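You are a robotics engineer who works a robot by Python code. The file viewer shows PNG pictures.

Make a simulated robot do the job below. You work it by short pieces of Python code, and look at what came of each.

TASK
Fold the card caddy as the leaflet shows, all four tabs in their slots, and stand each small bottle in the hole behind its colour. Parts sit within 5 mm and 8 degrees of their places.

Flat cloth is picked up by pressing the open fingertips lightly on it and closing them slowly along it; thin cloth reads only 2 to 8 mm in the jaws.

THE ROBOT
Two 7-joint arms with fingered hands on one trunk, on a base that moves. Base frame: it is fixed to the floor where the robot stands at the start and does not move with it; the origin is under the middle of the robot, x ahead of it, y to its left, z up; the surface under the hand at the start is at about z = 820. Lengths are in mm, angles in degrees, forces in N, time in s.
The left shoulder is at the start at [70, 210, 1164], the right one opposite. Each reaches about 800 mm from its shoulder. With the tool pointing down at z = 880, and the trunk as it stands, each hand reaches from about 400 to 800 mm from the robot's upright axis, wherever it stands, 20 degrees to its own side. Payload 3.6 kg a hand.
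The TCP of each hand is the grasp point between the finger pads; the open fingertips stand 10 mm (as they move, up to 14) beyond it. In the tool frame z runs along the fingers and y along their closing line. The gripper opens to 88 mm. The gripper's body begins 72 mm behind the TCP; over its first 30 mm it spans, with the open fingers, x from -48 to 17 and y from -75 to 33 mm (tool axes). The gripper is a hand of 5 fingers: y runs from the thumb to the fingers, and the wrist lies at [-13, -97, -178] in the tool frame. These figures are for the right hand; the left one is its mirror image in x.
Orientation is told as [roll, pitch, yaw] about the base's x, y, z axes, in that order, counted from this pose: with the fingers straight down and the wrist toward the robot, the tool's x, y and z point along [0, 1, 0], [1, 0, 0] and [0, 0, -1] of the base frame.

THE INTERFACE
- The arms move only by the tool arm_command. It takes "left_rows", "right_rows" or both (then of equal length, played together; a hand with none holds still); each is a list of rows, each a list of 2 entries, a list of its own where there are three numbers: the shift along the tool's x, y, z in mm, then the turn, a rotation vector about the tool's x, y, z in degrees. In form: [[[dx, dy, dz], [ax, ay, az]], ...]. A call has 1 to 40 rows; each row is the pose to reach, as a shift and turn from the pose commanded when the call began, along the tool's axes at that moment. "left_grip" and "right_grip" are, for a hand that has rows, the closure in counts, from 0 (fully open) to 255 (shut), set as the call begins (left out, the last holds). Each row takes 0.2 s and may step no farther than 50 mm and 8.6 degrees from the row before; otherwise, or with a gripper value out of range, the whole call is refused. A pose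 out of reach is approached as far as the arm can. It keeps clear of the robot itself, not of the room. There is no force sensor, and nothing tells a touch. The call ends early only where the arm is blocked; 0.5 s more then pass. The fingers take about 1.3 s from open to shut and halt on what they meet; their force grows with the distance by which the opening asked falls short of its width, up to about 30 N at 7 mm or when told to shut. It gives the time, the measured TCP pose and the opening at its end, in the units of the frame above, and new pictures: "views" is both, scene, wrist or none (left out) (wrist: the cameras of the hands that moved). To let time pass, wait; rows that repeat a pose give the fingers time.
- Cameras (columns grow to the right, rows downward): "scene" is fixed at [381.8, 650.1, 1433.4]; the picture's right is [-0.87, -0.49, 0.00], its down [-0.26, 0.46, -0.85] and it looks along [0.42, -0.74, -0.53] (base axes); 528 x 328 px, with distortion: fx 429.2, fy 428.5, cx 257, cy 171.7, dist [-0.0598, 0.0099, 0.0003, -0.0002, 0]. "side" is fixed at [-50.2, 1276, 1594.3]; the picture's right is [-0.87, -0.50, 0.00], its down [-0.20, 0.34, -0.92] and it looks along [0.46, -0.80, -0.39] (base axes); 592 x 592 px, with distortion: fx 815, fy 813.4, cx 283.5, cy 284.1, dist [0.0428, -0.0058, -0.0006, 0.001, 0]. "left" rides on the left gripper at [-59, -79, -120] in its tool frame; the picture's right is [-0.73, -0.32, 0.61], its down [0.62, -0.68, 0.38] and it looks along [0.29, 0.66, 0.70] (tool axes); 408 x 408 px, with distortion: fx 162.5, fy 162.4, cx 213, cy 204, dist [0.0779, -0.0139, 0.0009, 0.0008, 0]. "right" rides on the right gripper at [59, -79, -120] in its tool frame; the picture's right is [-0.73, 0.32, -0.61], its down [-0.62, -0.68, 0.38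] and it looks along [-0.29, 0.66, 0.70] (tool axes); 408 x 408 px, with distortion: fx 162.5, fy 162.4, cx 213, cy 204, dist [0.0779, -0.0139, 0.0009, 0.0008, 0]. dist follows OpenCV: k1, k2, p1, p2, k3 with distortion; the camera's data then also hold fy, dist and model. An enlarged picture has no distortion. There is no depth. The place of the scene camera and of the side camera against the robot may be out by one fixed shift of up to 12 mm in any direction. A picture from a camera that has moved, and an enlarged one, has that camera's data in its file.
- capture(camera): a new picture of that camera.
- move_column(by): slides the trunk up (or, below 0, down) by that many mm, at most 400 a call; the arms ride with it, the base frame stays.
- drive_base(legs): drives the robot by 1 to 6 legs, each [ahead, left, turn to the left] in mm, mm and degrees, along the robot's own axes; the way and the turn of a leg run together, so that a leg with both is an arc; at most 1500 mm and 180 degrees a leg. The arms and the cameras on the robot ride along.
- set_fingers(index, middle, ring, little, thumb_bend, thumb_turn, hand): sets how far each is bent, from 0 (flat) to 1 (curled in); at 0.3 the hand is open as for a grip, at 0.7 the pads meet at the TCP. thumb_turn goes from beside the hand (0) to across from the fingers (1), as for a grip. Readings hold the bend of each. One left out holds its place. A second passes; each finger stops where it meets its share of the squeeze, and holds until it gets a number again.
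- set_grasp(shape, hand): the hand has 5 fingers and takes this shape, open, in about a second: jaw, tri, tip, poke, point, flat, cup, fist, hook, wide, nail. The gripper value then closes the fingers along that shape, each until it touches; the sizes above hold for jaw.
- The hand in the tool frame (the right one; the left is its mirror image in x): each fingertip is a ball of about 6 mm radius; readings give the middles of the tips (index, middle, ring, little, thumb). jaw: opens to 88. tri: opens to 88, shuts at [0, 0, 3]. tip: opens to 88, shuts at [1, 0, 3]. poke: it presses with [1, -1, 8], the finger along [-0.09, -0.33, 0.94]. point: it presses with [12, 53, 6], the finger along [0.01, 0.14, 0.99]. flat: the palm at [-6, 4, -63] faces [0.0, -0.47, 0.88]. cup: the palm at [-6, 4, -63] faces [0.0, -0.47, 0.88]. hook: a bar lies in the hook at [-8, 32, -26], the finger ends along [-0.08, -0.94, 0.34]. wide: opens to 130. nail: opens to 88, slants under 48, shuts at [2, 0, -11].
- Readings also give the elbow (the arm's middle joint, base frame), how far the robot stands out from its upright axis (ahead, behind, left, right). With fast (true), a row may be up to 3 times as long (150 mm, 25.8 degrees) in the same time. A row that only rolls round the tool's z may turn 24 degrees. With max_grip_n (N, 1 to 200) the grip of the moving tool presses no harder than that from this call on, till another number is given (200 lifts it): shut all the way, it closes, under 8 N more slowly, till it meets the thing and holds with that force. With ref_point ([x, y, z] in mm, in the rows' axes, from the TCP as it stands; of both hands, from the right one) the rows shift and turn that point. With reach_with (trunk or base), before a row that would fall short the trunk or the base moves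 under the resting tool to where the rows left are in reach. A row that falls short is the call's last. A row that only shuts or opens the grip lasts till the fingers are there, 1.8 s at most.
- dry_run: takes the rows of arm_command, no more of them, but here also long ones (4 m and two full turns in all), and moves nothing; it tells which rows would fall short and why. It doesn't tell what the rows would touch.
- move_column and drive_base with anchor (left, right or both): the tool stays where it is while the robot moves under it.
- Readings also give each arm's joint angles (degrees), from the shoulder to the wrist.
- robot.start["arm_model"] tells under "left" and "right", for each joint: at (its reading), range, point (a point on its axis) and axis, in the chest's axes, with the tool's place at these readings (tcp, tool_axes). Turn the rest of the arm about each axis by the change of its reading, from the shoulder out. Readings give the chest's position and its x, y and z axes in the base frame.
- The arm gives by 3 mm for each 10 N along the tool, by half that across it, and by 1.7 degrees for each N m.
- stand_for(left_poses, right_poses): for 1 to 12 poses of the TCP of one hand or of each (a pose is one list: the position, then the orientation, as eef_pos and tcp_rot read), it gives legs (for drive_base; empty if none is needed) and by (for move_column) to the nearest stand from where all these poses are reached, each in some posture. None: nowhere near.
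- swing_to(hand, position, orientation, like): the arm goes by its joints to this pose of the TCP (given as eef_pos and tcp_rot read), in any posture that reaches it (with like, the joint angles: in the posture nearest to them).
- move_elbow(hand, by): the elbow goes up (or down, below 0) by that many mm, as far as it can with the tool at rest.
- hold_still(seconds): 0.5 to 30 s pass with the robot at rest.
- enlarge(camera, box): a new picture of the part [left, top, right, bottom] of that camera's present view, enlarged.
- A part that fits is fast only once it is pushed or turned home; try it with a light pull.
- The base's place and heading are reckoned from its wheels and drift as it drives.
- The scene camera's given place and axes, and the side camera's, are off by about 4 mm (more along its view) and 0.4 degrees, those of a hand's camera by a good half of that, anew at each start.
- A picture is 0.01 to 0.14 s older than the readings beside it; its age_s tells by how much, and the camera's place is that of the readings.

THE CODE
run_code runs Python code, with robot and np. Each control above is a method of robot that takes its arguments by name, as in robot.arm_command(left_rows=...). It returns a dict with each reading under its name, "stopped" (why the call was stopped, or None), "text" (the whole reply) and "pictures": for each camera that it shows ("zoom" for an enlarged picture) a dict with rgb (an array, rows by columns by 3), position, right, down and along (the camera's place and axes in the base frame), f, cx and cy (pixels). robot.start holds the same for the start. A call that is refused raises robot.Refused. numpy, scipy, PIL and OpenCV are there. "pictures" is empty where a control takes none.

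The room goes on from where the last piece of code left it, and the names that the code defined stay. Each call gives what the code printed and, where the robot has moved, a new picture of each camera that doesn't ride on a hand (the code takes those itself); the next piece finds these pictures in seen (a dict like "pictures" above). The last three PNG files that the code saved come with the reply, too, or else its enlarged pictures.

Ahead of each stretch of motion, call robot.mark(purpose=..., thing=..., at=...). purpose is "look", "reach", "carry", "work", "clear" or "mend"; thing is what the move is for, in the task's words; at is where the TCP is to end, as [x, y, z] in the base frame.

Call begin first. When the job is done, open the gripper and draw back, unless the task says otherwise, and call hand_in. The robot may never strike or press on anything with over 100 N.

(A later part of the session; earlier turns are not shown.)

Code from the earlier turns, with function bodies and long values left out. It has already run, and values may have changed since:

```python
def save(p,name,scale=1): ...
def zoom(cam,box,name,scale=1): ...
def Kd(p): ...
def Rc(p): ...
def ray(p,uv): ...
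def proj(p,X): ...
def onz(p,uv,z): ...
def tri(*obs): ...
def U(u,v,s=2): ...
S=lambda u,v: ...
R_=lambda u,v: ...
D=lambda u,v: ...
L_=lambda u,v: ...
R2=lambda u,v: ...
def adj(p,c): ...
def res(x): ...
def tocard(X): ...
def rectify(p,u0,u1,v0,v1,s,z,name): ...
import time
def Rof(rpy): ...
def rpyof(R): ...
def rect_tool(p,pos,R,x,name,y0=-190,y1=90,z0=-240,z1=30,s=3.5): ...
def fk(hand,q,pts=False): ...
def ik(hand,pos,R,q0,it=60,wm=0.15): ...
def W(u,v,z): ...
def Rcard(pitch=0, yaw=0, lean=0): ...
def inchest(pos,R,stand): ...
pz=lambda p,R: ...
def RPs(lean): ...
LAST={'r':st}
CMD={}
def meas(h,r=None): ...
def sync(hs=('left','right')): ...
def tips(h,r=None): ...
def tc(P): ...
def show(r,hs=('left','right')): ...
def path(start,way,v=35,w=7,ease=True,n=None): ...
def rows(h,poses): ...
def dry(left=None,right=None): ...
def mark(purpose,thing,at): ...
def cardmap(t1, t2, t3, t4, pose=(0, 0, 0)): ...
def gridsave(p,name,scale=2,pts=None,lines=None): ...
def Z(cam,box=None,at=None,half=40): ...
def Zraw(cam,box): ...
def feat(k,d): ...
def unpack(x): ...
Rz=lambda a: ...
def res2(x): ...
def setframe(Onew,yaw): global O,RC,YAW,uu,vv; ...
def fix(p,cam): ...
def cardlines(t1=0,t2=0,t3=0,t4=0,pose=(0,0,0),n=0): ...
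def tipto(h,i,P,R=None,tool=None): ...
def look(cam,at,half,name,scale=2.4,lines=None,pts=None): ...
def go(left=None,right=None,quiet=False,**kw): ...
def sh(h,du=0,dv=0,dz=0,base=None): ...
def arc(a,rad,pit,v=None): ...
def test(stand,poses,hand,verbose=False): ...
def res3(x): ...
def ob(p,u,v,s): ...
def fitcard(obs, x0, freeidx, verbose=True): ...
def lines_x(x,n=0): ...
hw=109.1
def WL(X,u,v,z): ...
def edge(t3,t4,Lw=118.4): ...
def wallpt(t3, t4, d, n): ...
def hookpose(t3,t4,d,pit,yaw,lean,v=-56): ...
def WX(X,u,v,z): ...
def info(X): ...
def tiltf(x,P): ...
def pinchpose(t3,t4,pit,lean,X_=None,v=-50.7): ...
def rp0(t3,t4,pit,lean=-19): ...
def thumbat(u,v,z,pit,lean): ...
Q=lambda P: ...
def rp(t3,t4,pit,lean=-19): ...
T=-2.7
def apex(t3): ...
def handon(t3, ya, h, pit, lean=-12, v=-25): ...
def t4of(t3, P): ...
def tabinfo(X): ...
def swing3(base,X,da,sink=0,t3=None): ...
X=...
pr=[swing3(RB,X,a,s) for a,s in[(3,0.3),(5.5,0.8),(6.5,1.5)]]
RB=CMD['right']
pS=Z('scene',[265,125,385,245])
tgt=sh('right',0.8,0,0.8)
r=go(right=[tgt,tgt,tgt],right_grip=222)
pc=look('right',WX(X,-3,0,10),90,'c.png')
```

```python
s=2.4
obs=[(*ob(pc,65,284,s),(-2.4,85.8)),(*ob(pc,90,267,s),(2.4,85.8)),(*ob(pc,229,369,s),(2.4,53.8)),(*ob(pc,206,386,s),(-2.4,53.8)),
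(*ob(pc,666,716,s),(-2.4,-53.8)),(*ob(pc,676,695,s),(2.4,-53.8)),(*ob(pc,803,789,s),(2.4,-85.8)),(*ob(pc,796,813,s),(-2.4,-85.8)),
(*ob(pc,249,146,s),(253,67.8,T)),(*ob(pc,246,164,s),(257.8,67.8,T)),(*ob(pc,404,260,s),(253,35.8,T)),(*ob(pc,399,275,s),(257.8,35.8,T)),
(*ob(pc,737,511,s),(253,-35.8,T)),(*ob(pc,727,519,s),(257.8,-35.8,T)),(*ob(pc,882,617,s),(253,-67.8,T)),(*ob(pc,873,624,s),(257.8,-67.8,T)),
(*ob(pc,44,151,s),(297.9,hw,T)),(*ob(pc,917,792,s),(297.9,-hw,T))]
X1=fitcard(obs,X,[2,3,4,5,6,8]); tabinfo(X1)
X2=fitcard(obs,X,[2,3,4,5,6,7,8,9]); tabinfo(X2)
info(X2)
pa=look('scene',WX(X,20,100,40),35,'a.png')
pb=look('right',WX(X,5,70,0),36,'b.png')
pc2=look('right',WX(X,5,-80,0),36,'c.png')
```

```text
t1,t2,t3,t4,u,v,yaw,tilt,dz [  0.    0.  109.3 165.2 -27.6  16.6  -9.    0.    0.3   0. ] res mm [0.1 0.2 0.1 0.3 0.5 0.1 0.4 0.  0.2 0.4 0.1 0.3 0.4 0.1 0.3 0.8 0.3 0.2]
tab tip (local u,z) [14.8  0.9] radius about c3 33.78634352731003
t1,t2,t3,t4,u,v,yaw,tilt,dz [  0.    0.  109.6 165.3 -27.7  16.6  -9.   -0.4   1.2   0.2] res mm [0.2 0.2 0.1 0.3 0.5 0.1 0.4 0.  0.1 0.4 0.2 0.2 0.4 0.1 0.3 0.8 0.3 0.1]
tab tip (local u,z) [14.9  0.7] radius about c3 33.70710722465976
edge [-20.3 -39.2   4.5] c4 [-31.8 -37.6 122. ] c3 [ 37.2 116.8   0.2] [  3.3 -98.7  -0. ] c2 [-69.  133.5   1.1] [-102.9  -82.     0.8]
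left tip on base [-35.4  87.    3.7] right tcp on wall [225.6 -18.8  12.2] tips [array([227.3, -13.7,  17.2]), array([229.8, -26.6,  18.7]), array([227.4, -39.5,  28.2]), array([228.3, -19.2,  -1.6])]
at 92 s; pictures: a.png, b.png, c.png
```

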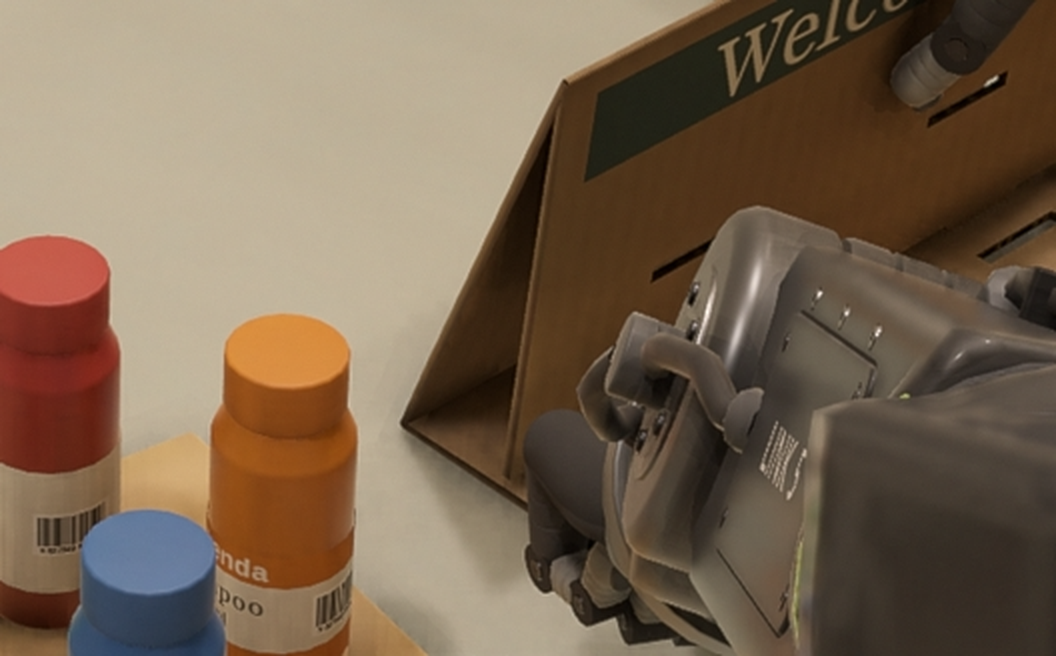

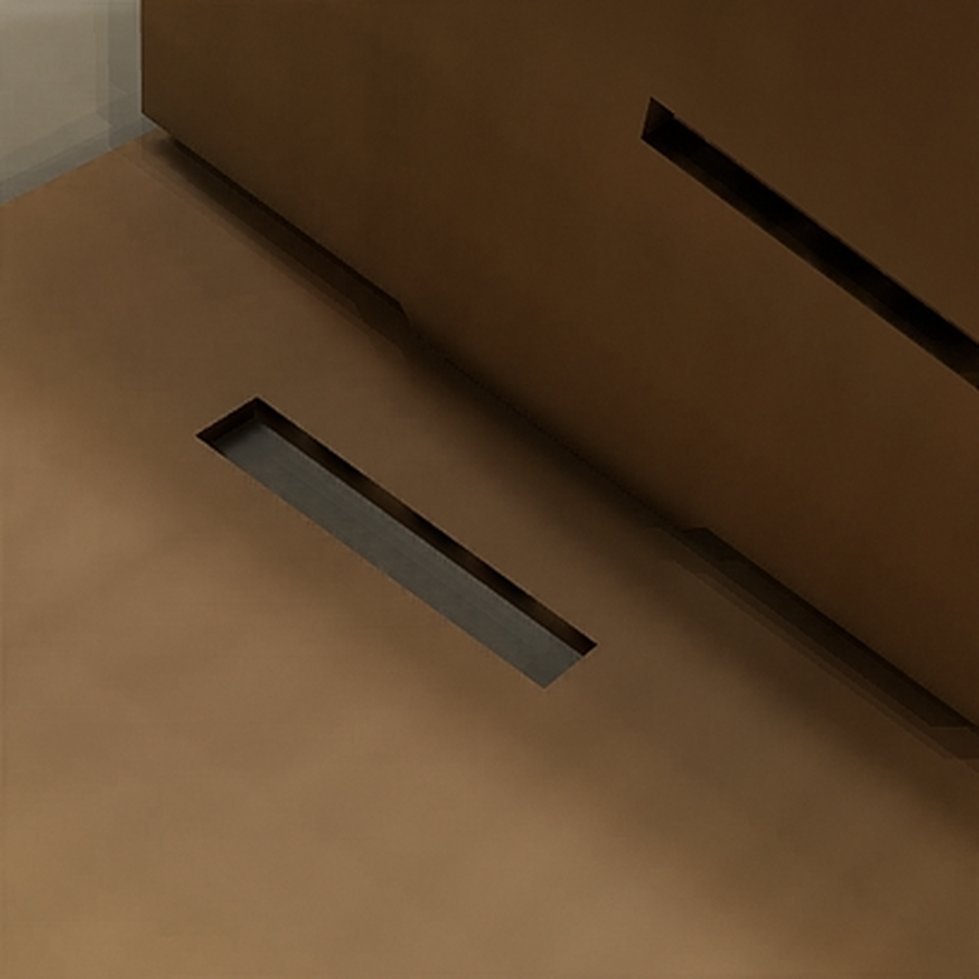

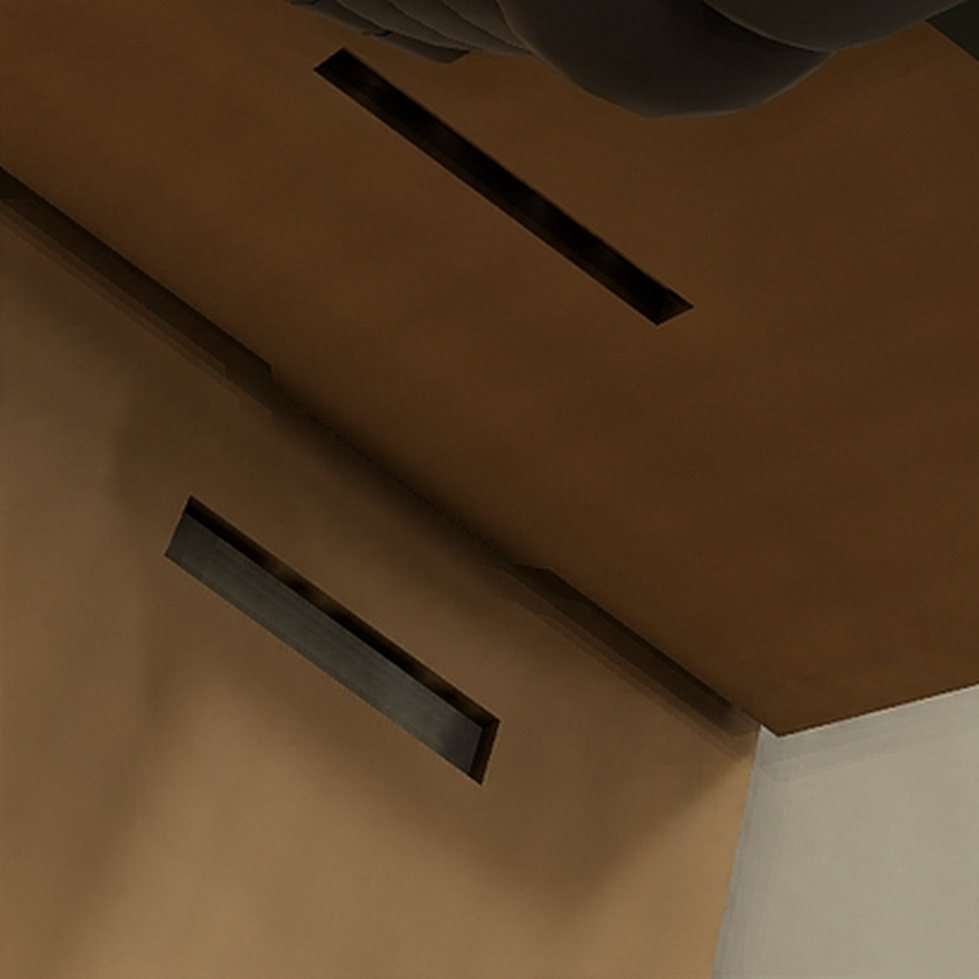

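```python
X=X1.copy(); X[8]=0
print(LAST['r']['right_bend'])
mark('work','caddy wall tabs into the base slots',meas('right')[0])
r=robot.set_fingers(thumb_bend=0.585,hand='right'); LAST['r']=r
print(r['right_opening'],r['right_fingertips'],r['right_bend'], tc(meas('right')[0]),tc(CMD['right'][0]))
pb=look('right',WX(X,5,70,0),36,'b.png')
pc2=look('right',WX(X,5,-80,0),36,'a.png')
pc=look('right',WX(X,-3,0,10),95,'c.png')
```

```text
[0.7, 0.7, 0.64, 0.53, 0.6, 1.0]
11.8 [[6.5, 7.7, 4.1], [-9.5, 5.9, 3.4], [-23.4, 14.7, -0.6], [-36.1, 26.5, -10.0], [-0.2, -18.6, 1.4]] [0.66, 0.69, 0.63, 0.53, 0.59, 1.0] [-8.2 -5.3 77.1] [-9.5 -5.5 76.4]
at 93 s; pictures: scene, side, b.png, a.png, c.png
```

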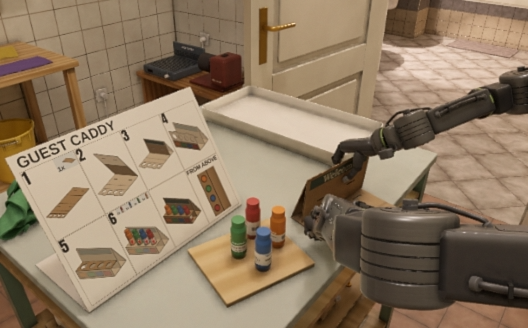

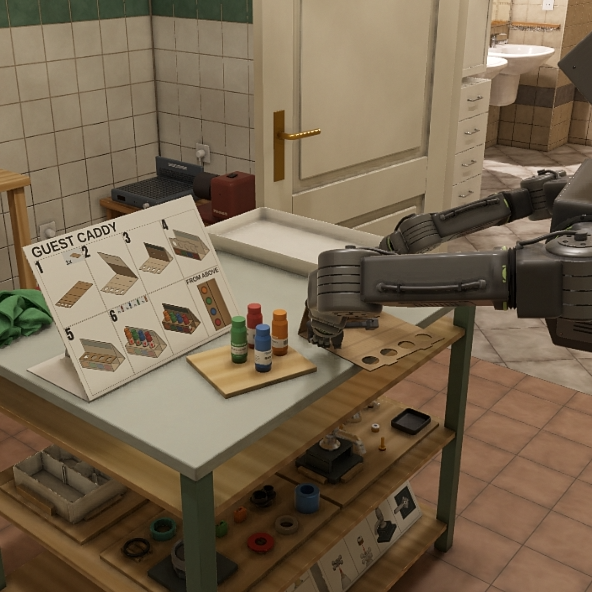

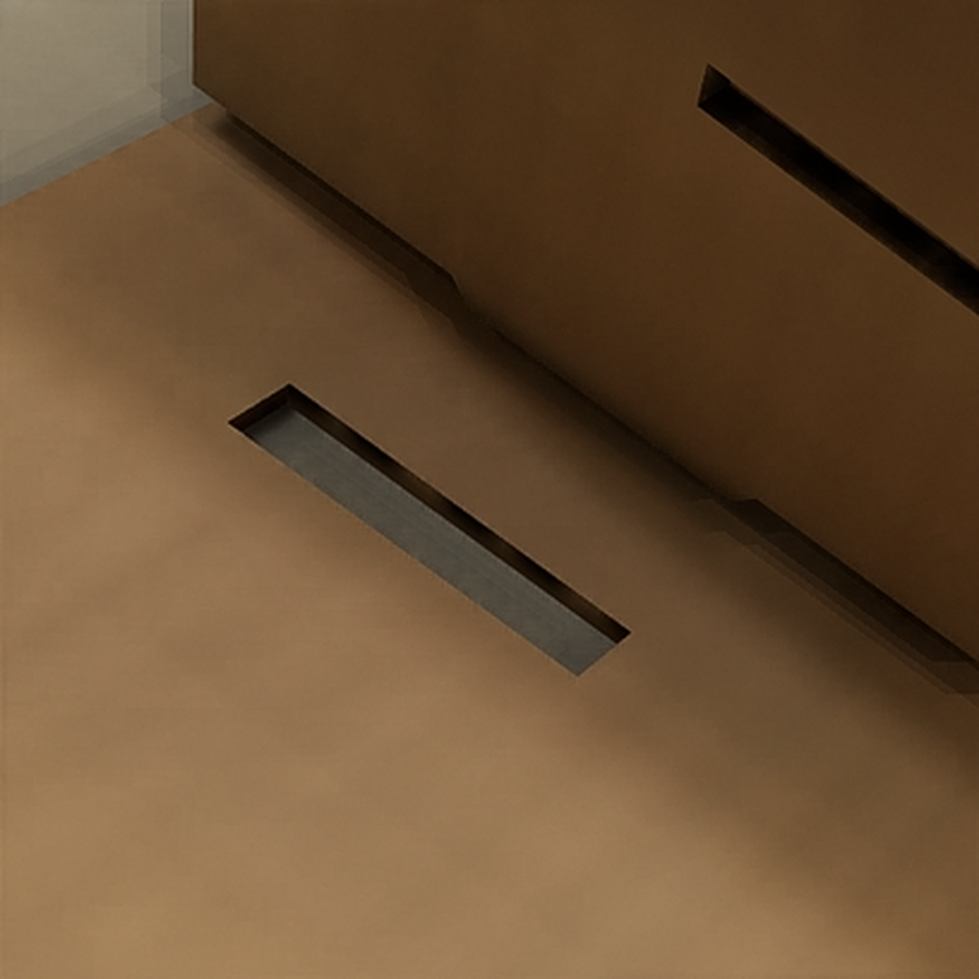

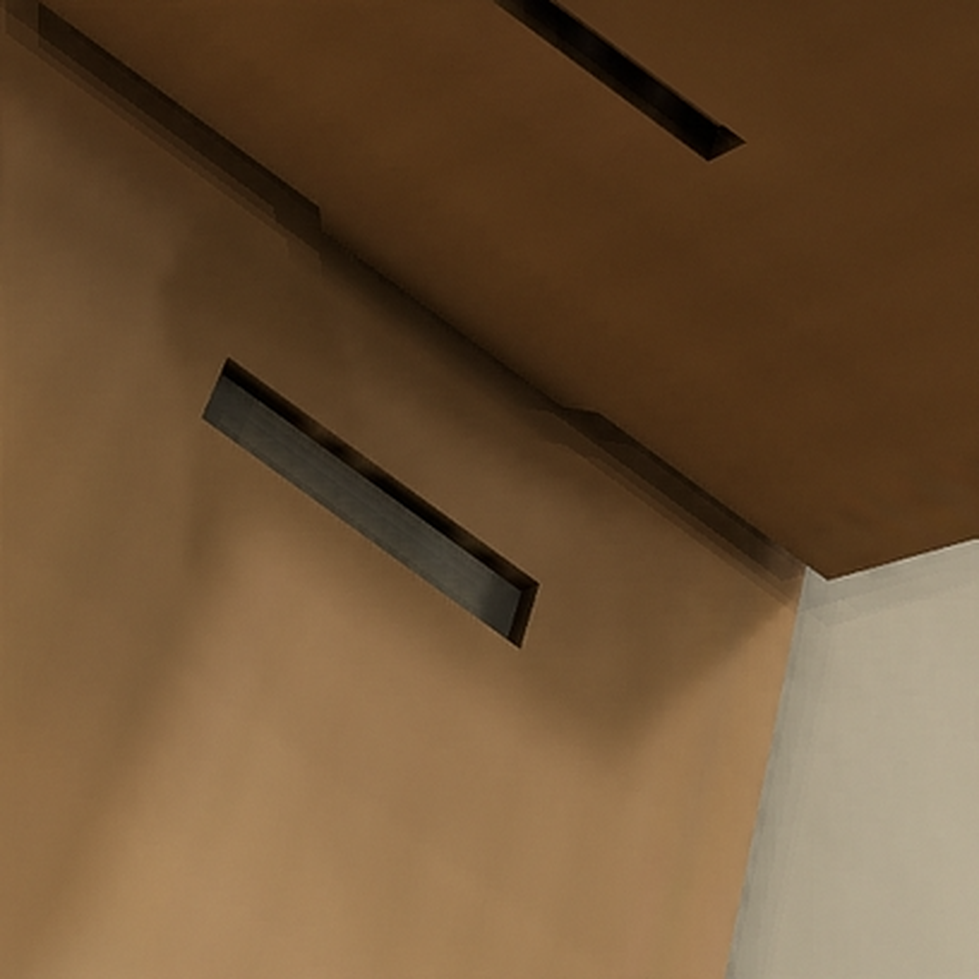

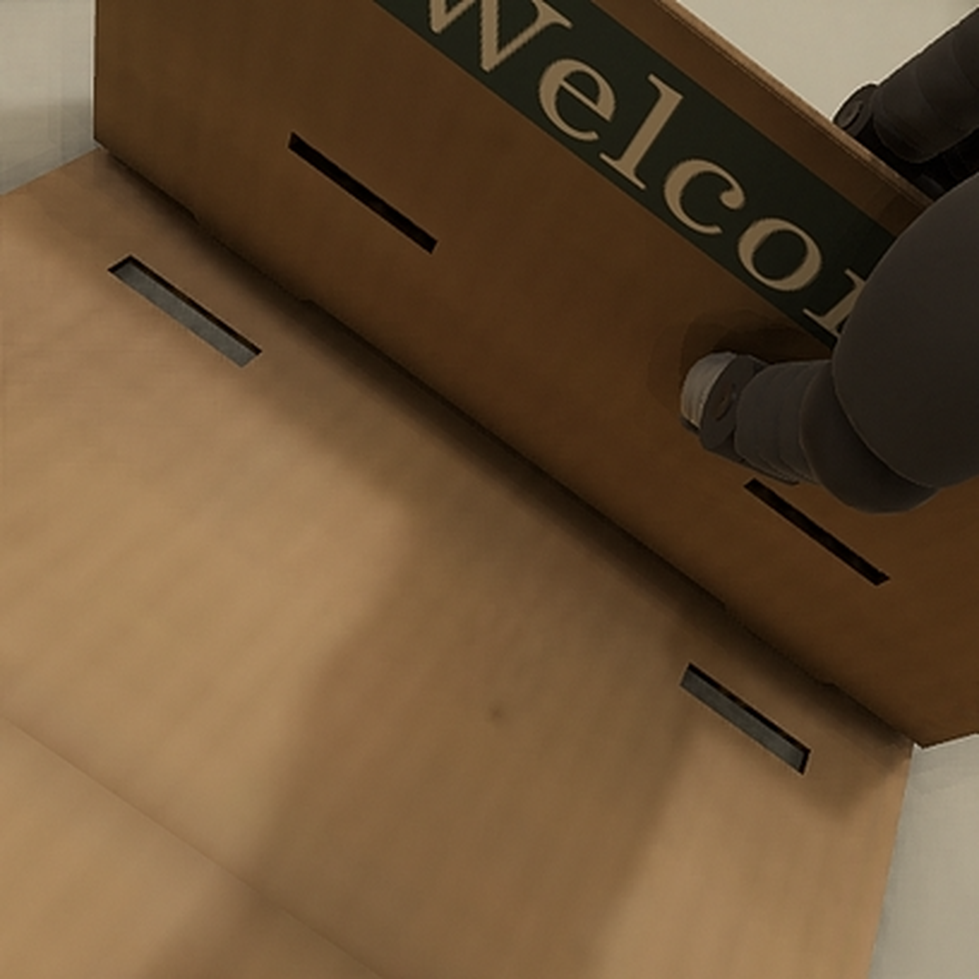

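```python
obs=[(*ob(pb,228,423,s),(-2.4,85.8)),(*ob(pb,290,383,s),(2.4,85.8)),(*ob(pb,631,632,s),(2.4,53.8)),(*ob(pb,578,676,s),(-2.4,53.8)),
(*ob(pc2,202,416,s),(-2.4,-53.8)),(*ob(pc2,227,358,s),(2.4,-53.8)),(*ob(pc2,539,584,s),(2.4,-85.8)),(*ob(pc2,521,649,s),(-2.4,-85.8)),
(*ob(pb,707,64,s),(253,67.8,T)),(*ob(pb,698,105,s),(257.8,67.8,T)),(*ob(pc,438,240,s),(253,35.8,T)),(*ob(pc,433,254,s),(257.8,35.8,T)),
(*ob(pc,753,479,s),(253,-35.8,T)),(*ob(pc,744,487,s),(257.8,-35.8,T)),(*ob(pc2,746,142,s),(253,-67.8,T)),(*ob(pc2,708,161,s),(257.8,-67.8,T)),
(*ob(pb,193,84,s),(297.9,hw,T)),(*ob(pc2,828,580,s),(297.9,-hw,T))]
X1=fitcard(obs,X,[2,3,4,5,6,8]); tabinfo(X1)
X2=fitcard(obs,X,[2,3,4,5,6,7,8,9]); tabinfo(X2)
info(X2)
pa=look('scene',WX(X,0,-20,80),28,'a.png')
pb=look('right',tips('right')[4],36,'b.png')
pl=Z('left'); save(pl,'c.png',2.4)
```

```text
t1,t2,t3,t4,u,v,yaw,tilt,dz [  0.    0.  108.1 165.7 -27.6  16.6  -9.    0.    0.2   0. ] res mm [0.1 0.1 0.2 0.2 0.2 0.1 0.1 0.1 0.2 0.3 0.1 0.3 0.5 0.2 0.2 0.2 0.2 0. ]
tab tip (local u,z) [16.   1.6] radius about c3 32.68557051388271
t1,t2,t3,t4,u,v,yaw,tilt,dz [  0.    0.  108.6 165.8 -27.7  16.6  -9.   -0.7   1.6   0.2] res mm [0.2 0.1 0.1 0.1 0.1 0.1 0.1 0.  0.1 0.2 0.2 0.2 0.5 0.2 0.1 0.1 0.2 0.2]
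tab tip (local u,z) [16.   1.4] radius about c3 32.56612535477545
edge [-19.2 -39.5   5.1] c4 [-29.3 -38.  122.7] c3 [ 37.3 116.7  -0. ] [  3.1 -98.8  -0.3] c2 [-68.9 133.5   1.3] [-103.   -82.     1.1]
left tip on base [-34.9  85.8   3.3] right tcp on wall [226.4 -18.4  10.1] tips [array([227.8, -10.3,  17.1]), array([230.5, -26.2,  17.9]), array([227.7, -39.3,  28.1]), array([231.1, -20.8,  -7.9])]
at 93 s; pictures: a.png, b.png, c.png
```

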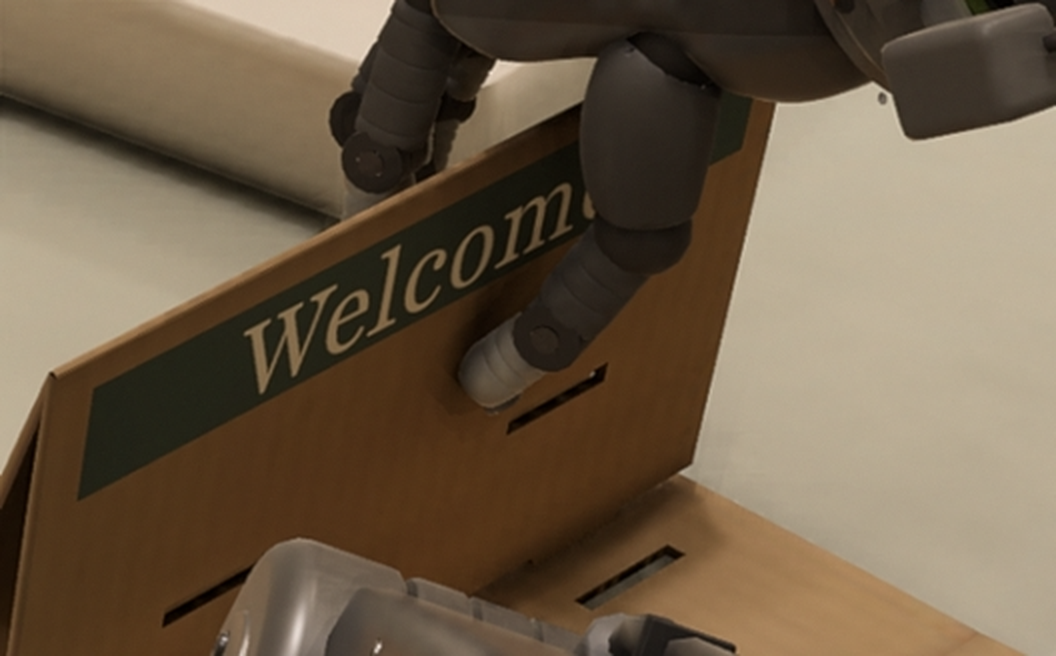

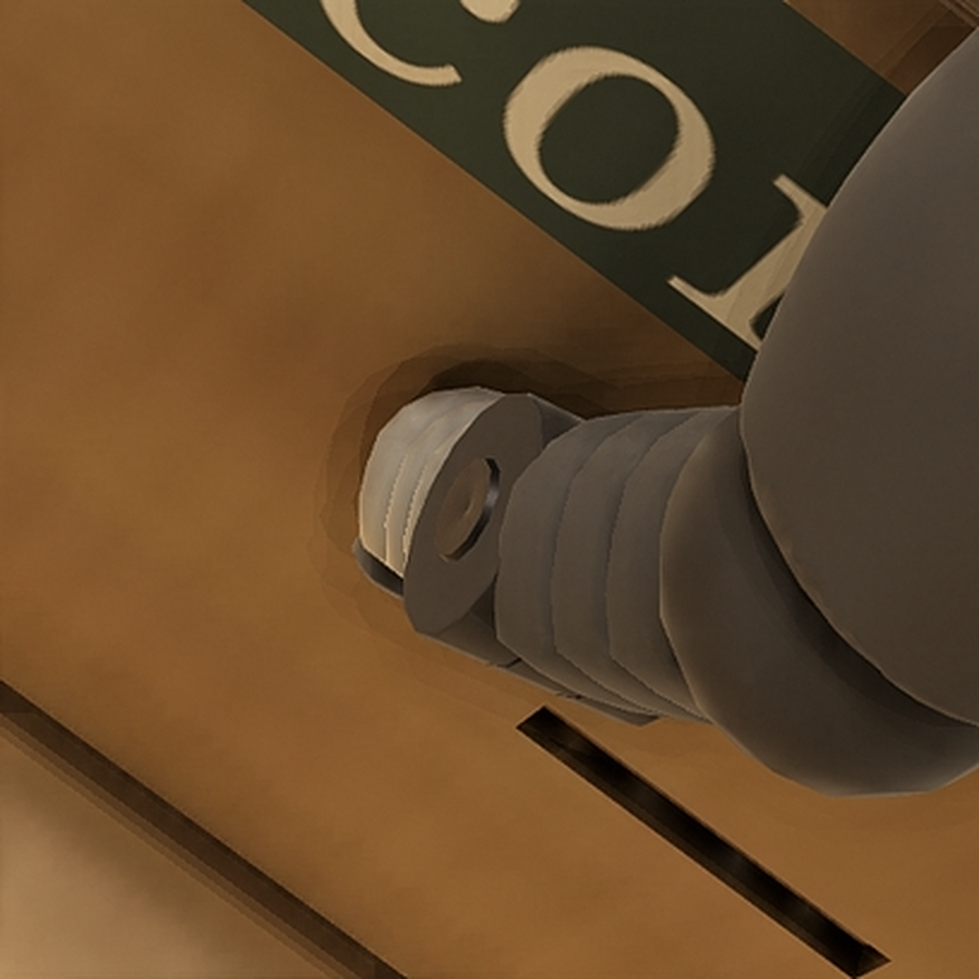

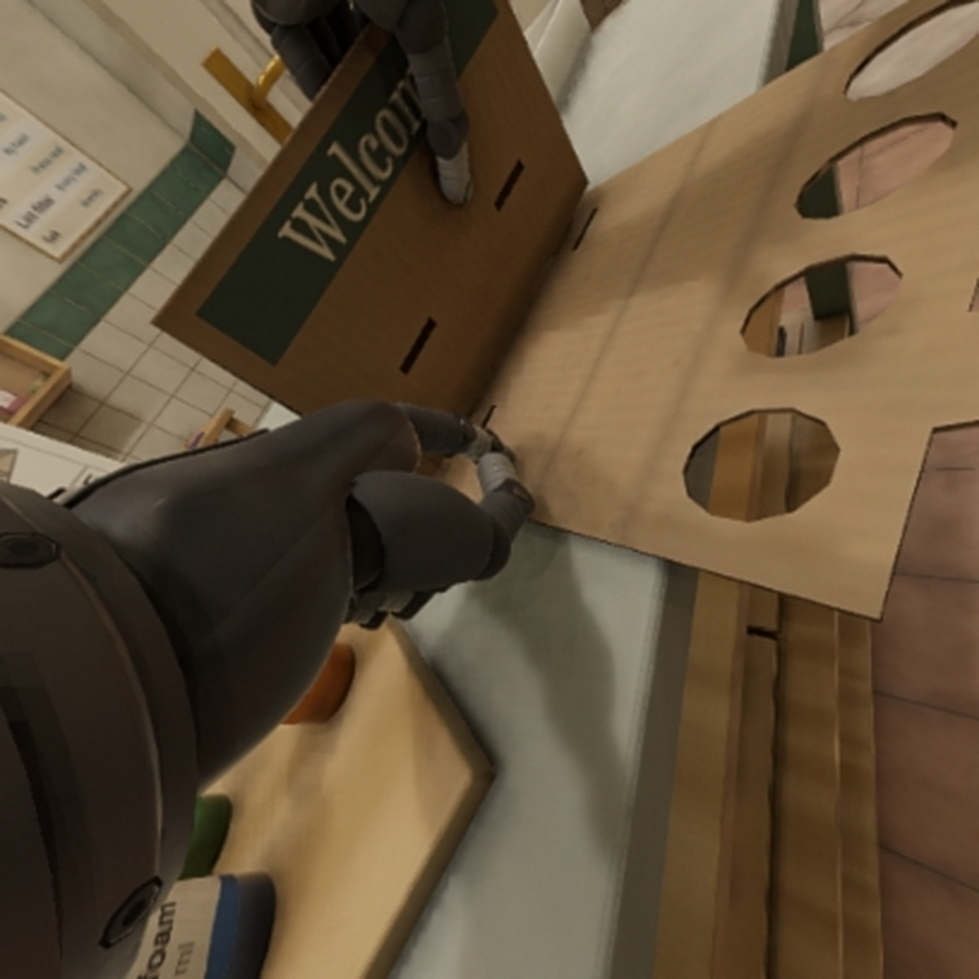

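```python
X=X1.copy(); X[8]=0
r=robot.set_fingers(thumb_bend=0.55,hand='right'); LAST['r']=r
print(r['right_opening'],r['right_fingertips'],r['right_bend'], tc(meas('right')[0]),tc(CMD['right'][0]))
def three():
    global pb,pc2,pc
    pb=look('right',WX(X,5,70,10),40,'b.png')
    pc2=look('right',WX(X,5,-80,10),40,'a.png')
    pc=look('right',WX(X,-3,0,10),95,'c.png')
three()
```

```text
22.1 [[5.8, 8.8, 4.8], [-9.1, 6.8, 5.0], [-23.4, 14.7, -0.6], [-36.1, 26.5, -10.0], [0.4, -26.8, 2.1]] [0.63, 0.67, 0.63, 0.53, 0.55, 1.0] [-8.9 -6.3 77.4] [-9.5 -5.5 76.4]
at 94 s; pictures: scene, side, b.png, a.png, c.png
```

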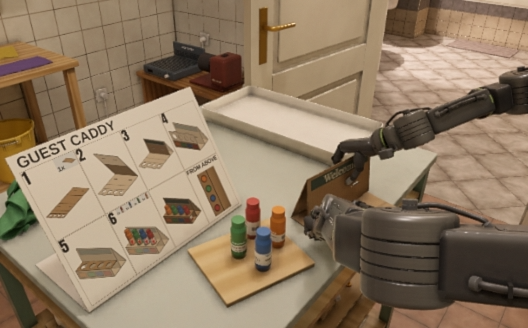

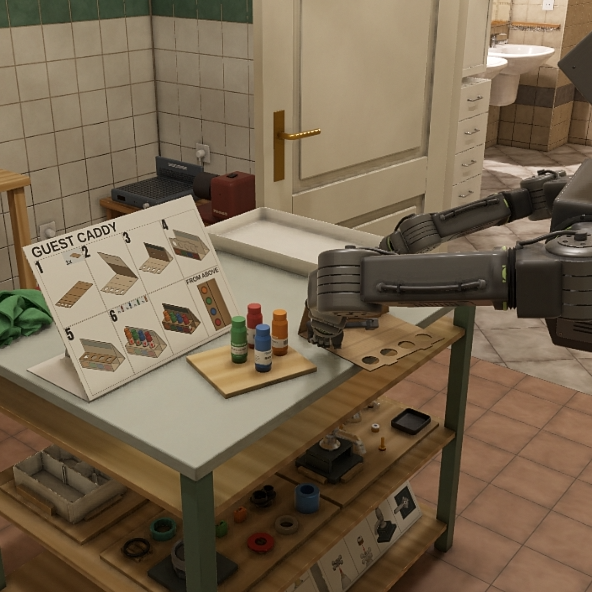

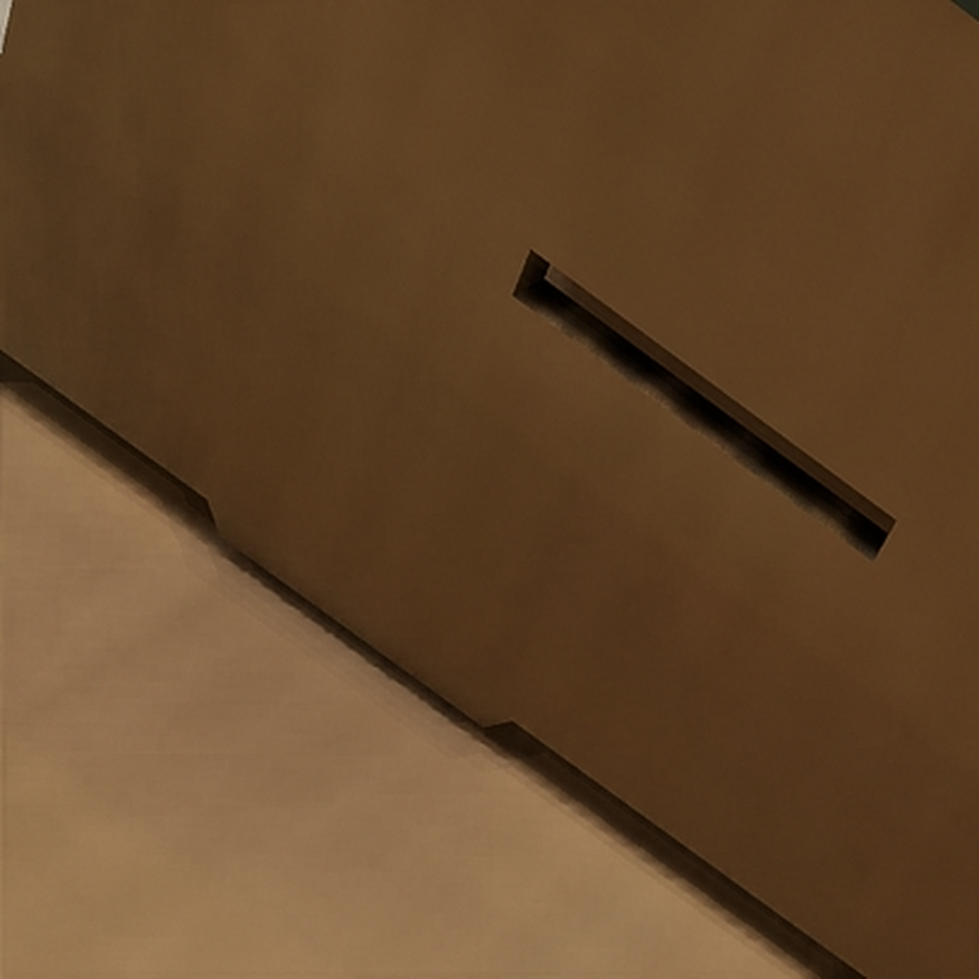

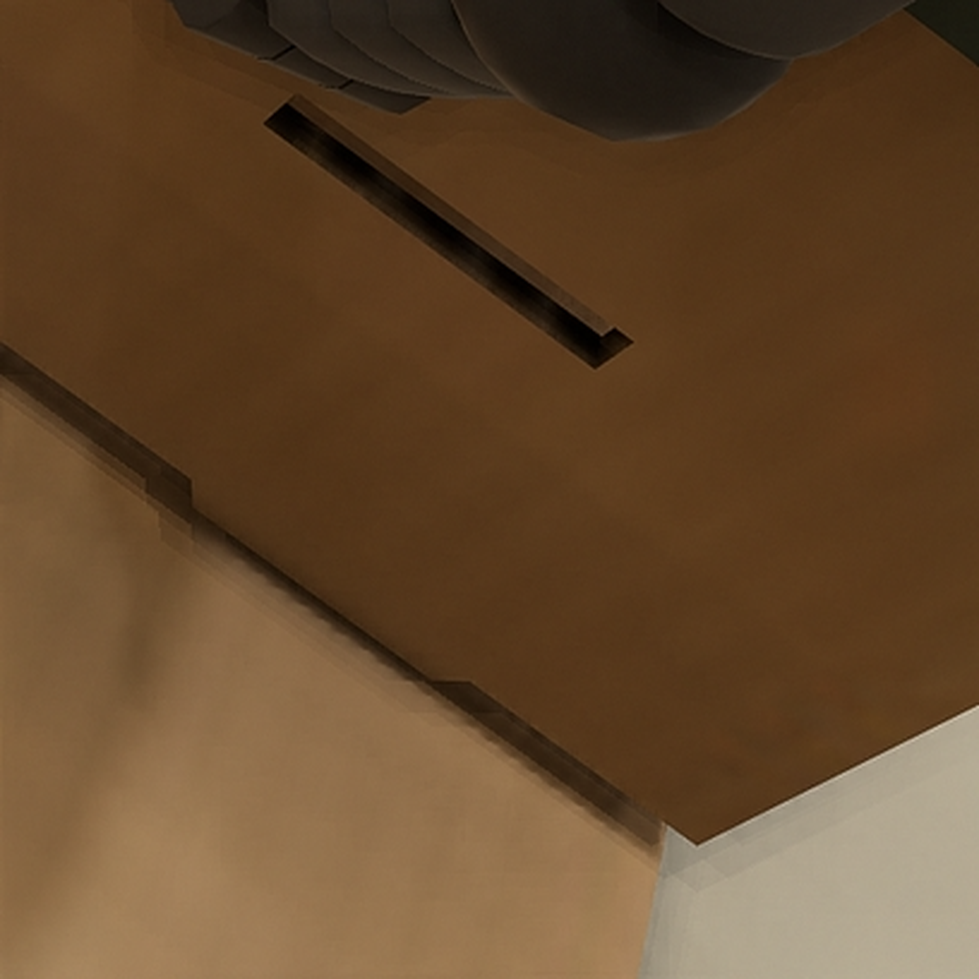

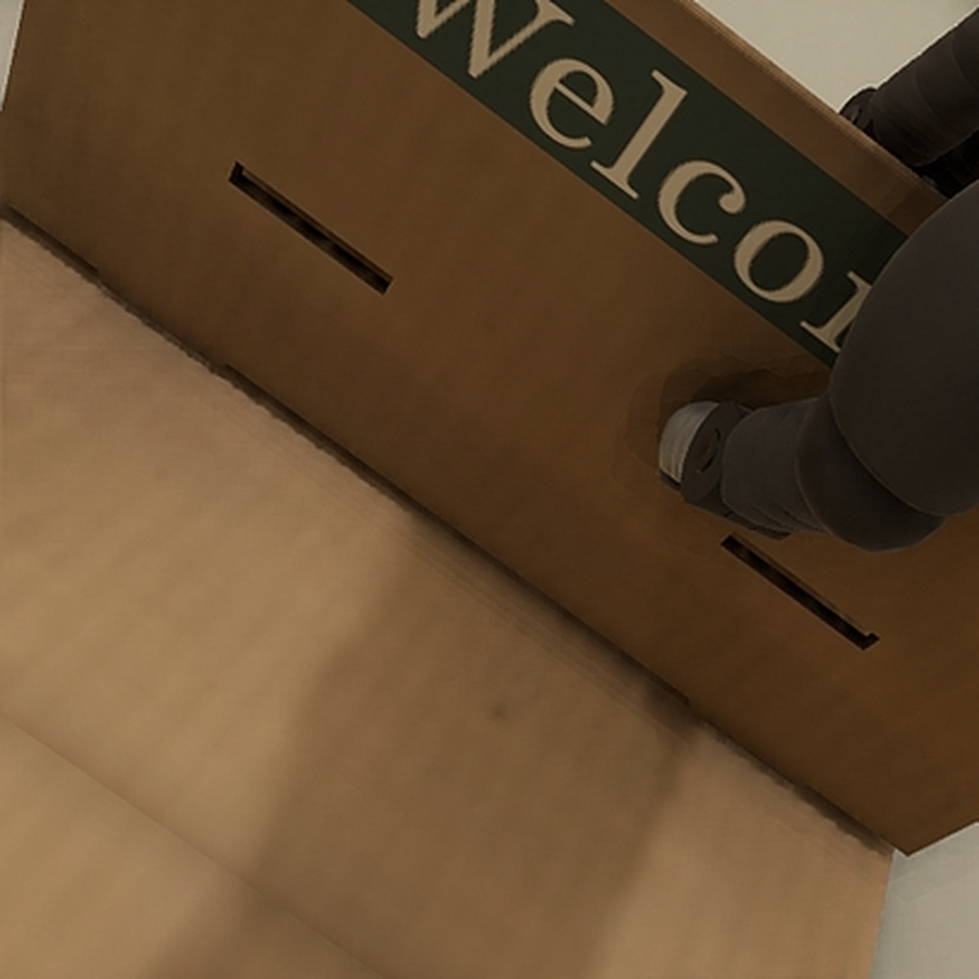

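```python
obs=[(*ob(pb,531,248,s),(253,67.8,T)),(*ob(pb,512,294,s),(257.8,67.8,T)),(*ob(pb,897,520,s),(253,35.8,T)),(*ob(pb,875,560,s),(257.8,35.8,T)),
(*ob(pc2,292,97,s),(253,-35.8,T)),(*ob(pc2,263,123,s),(257.8,-35.8,T)),(*ob(pc2,634,342,s),(253,-67.8,T)),(*ob(pc2,595,369,s),(257.8,-67.8,T)),
(*ob(pc2,696,846,s),(297.9,-hw,T))]
X1=fitcard(obs,X,[2,3]); tabinfo(X1)
obs+=[(*ob(pb,208,498,s),(297.9,82.8,T)),(*ob(pb,513,721,s),(297.9,56.8,T)),(*ob(pc2,191,479,s),(297.9,-56.8,T)),(*ob(pc2,469,681,s),(297.9,-82.8,T))]
X1=fitcard(obs,X,[2,3]); tabinfo(X1)
X2=fitcard(obs,X,[2,3,5,6]); tabinfo(X2)
info(X1)
```

```text
t1,t2,t3,t4,u,v,yaw,tilt,dz [  0.    0.  107.2 155.7 -27.6  16.6  -9.    0.    0.    0. ] res mm [0.2 0.1 0.1 0.2 0.5 0.1 0.1 0.1 0.1]
tab tip (local u,z) [-5.3  2.9] radius about c3 54.002823535921905
t1,t2,t3,t4,u,v,yaw,tilt,dz [  0.    0.  107.1 155.6 -27.6  16.6  -9.    0.    0.    0. ] res mm [0.2 0.2 0.1 0.2 0.5 0.1 0.1 0.2 0.1 1.6 2.3 2.3 1.4]
tab tip (local u,z) [-5.5  3. ] radius about c3 54.196956457924976
t1,t2,t3,t4,u,v,yaw,tilt,dz [  0.    0.  107.2 155.6 -27.6  16.6  -9.1   0.    0.    0. ] res mm [0.2 0.1 0.1 0.2 0.5 0.1 0.1 0.2 0.1 1.7 2.3 2.3 1.4]
tab tip (local u,z) [-5.5  3. ] radius about c3 54.15310373078467
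edge [-39.8 -36.2   6.2] c4 [-27.6 -38.1 123.4] c3 [ 37.4 116.7   0. ] [  3.2 -98.8   0. ] c2 [-68.7 133.6   0. ] [-103.   -81.9    0. ]
left tip on base [-34.3  85.6   3.6] right tcp on wall [224.1 -19.7  16.5] tips [array([224.5, -11.9,  25.1]), array([227.7, -26.5,  26.2]), array([221.9, -40.6,  34.5]), array([235.5, -22.3,  -7.7])]
at 94 s; pictures: none, as the robot has not moved
```

```python
X=X1.copy()
tgt=swing3(CMD['right'],X,2.2,0.8)
mark('work','caddy wall tabs into the base slots',tgt[0])
r=go(right=path(CMD['right'],[tgt],n=2))
r=robot.set_fingers(index=0.66,middle=0.69,thumb_bend=0.56,hand='right'); LAST['r']=r
print(r['right_opening'],r['right_fingertips'],r['right_bend'], tc(meas('right')[0]),tc(CMD['right'][0]))
three()
```

```text
t 94.5 stopped None
right tcp(card) [-11.7  -4.9  75.9] open 21.5 q [ 58.  58. -78. 112.  16. -59.  89.] err [0.5 0.1 1.3] [-0.2  0.   0.1]
   tips tool [[5.8, 8.8, 4.8], [-8.7, 7.9, 4.9], [-23.4, 14.7, -0.6], [-36.1, 26.5, -10.0], [0.4, -26.8, 2.1]] bend [0.63, 0.67, 0.63, 0.53, 0.55, 1.0]
14.3 [[5.3, 10.6, 2.6], [-9.5, 7.3, 2.4], [-23.4, 14.7, -0.6], [-36.1, 26.5, -10.0], [-0.6, -17.0, 2.9]] [0.65, 0.7, 0.63, 0.53, 0.61, 1.0] [-12.7  -6.6  73.8] [-12.2  -5.1  74.5]
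at 96 s; pictures: scene, side, b.png, a.png, c.png
```

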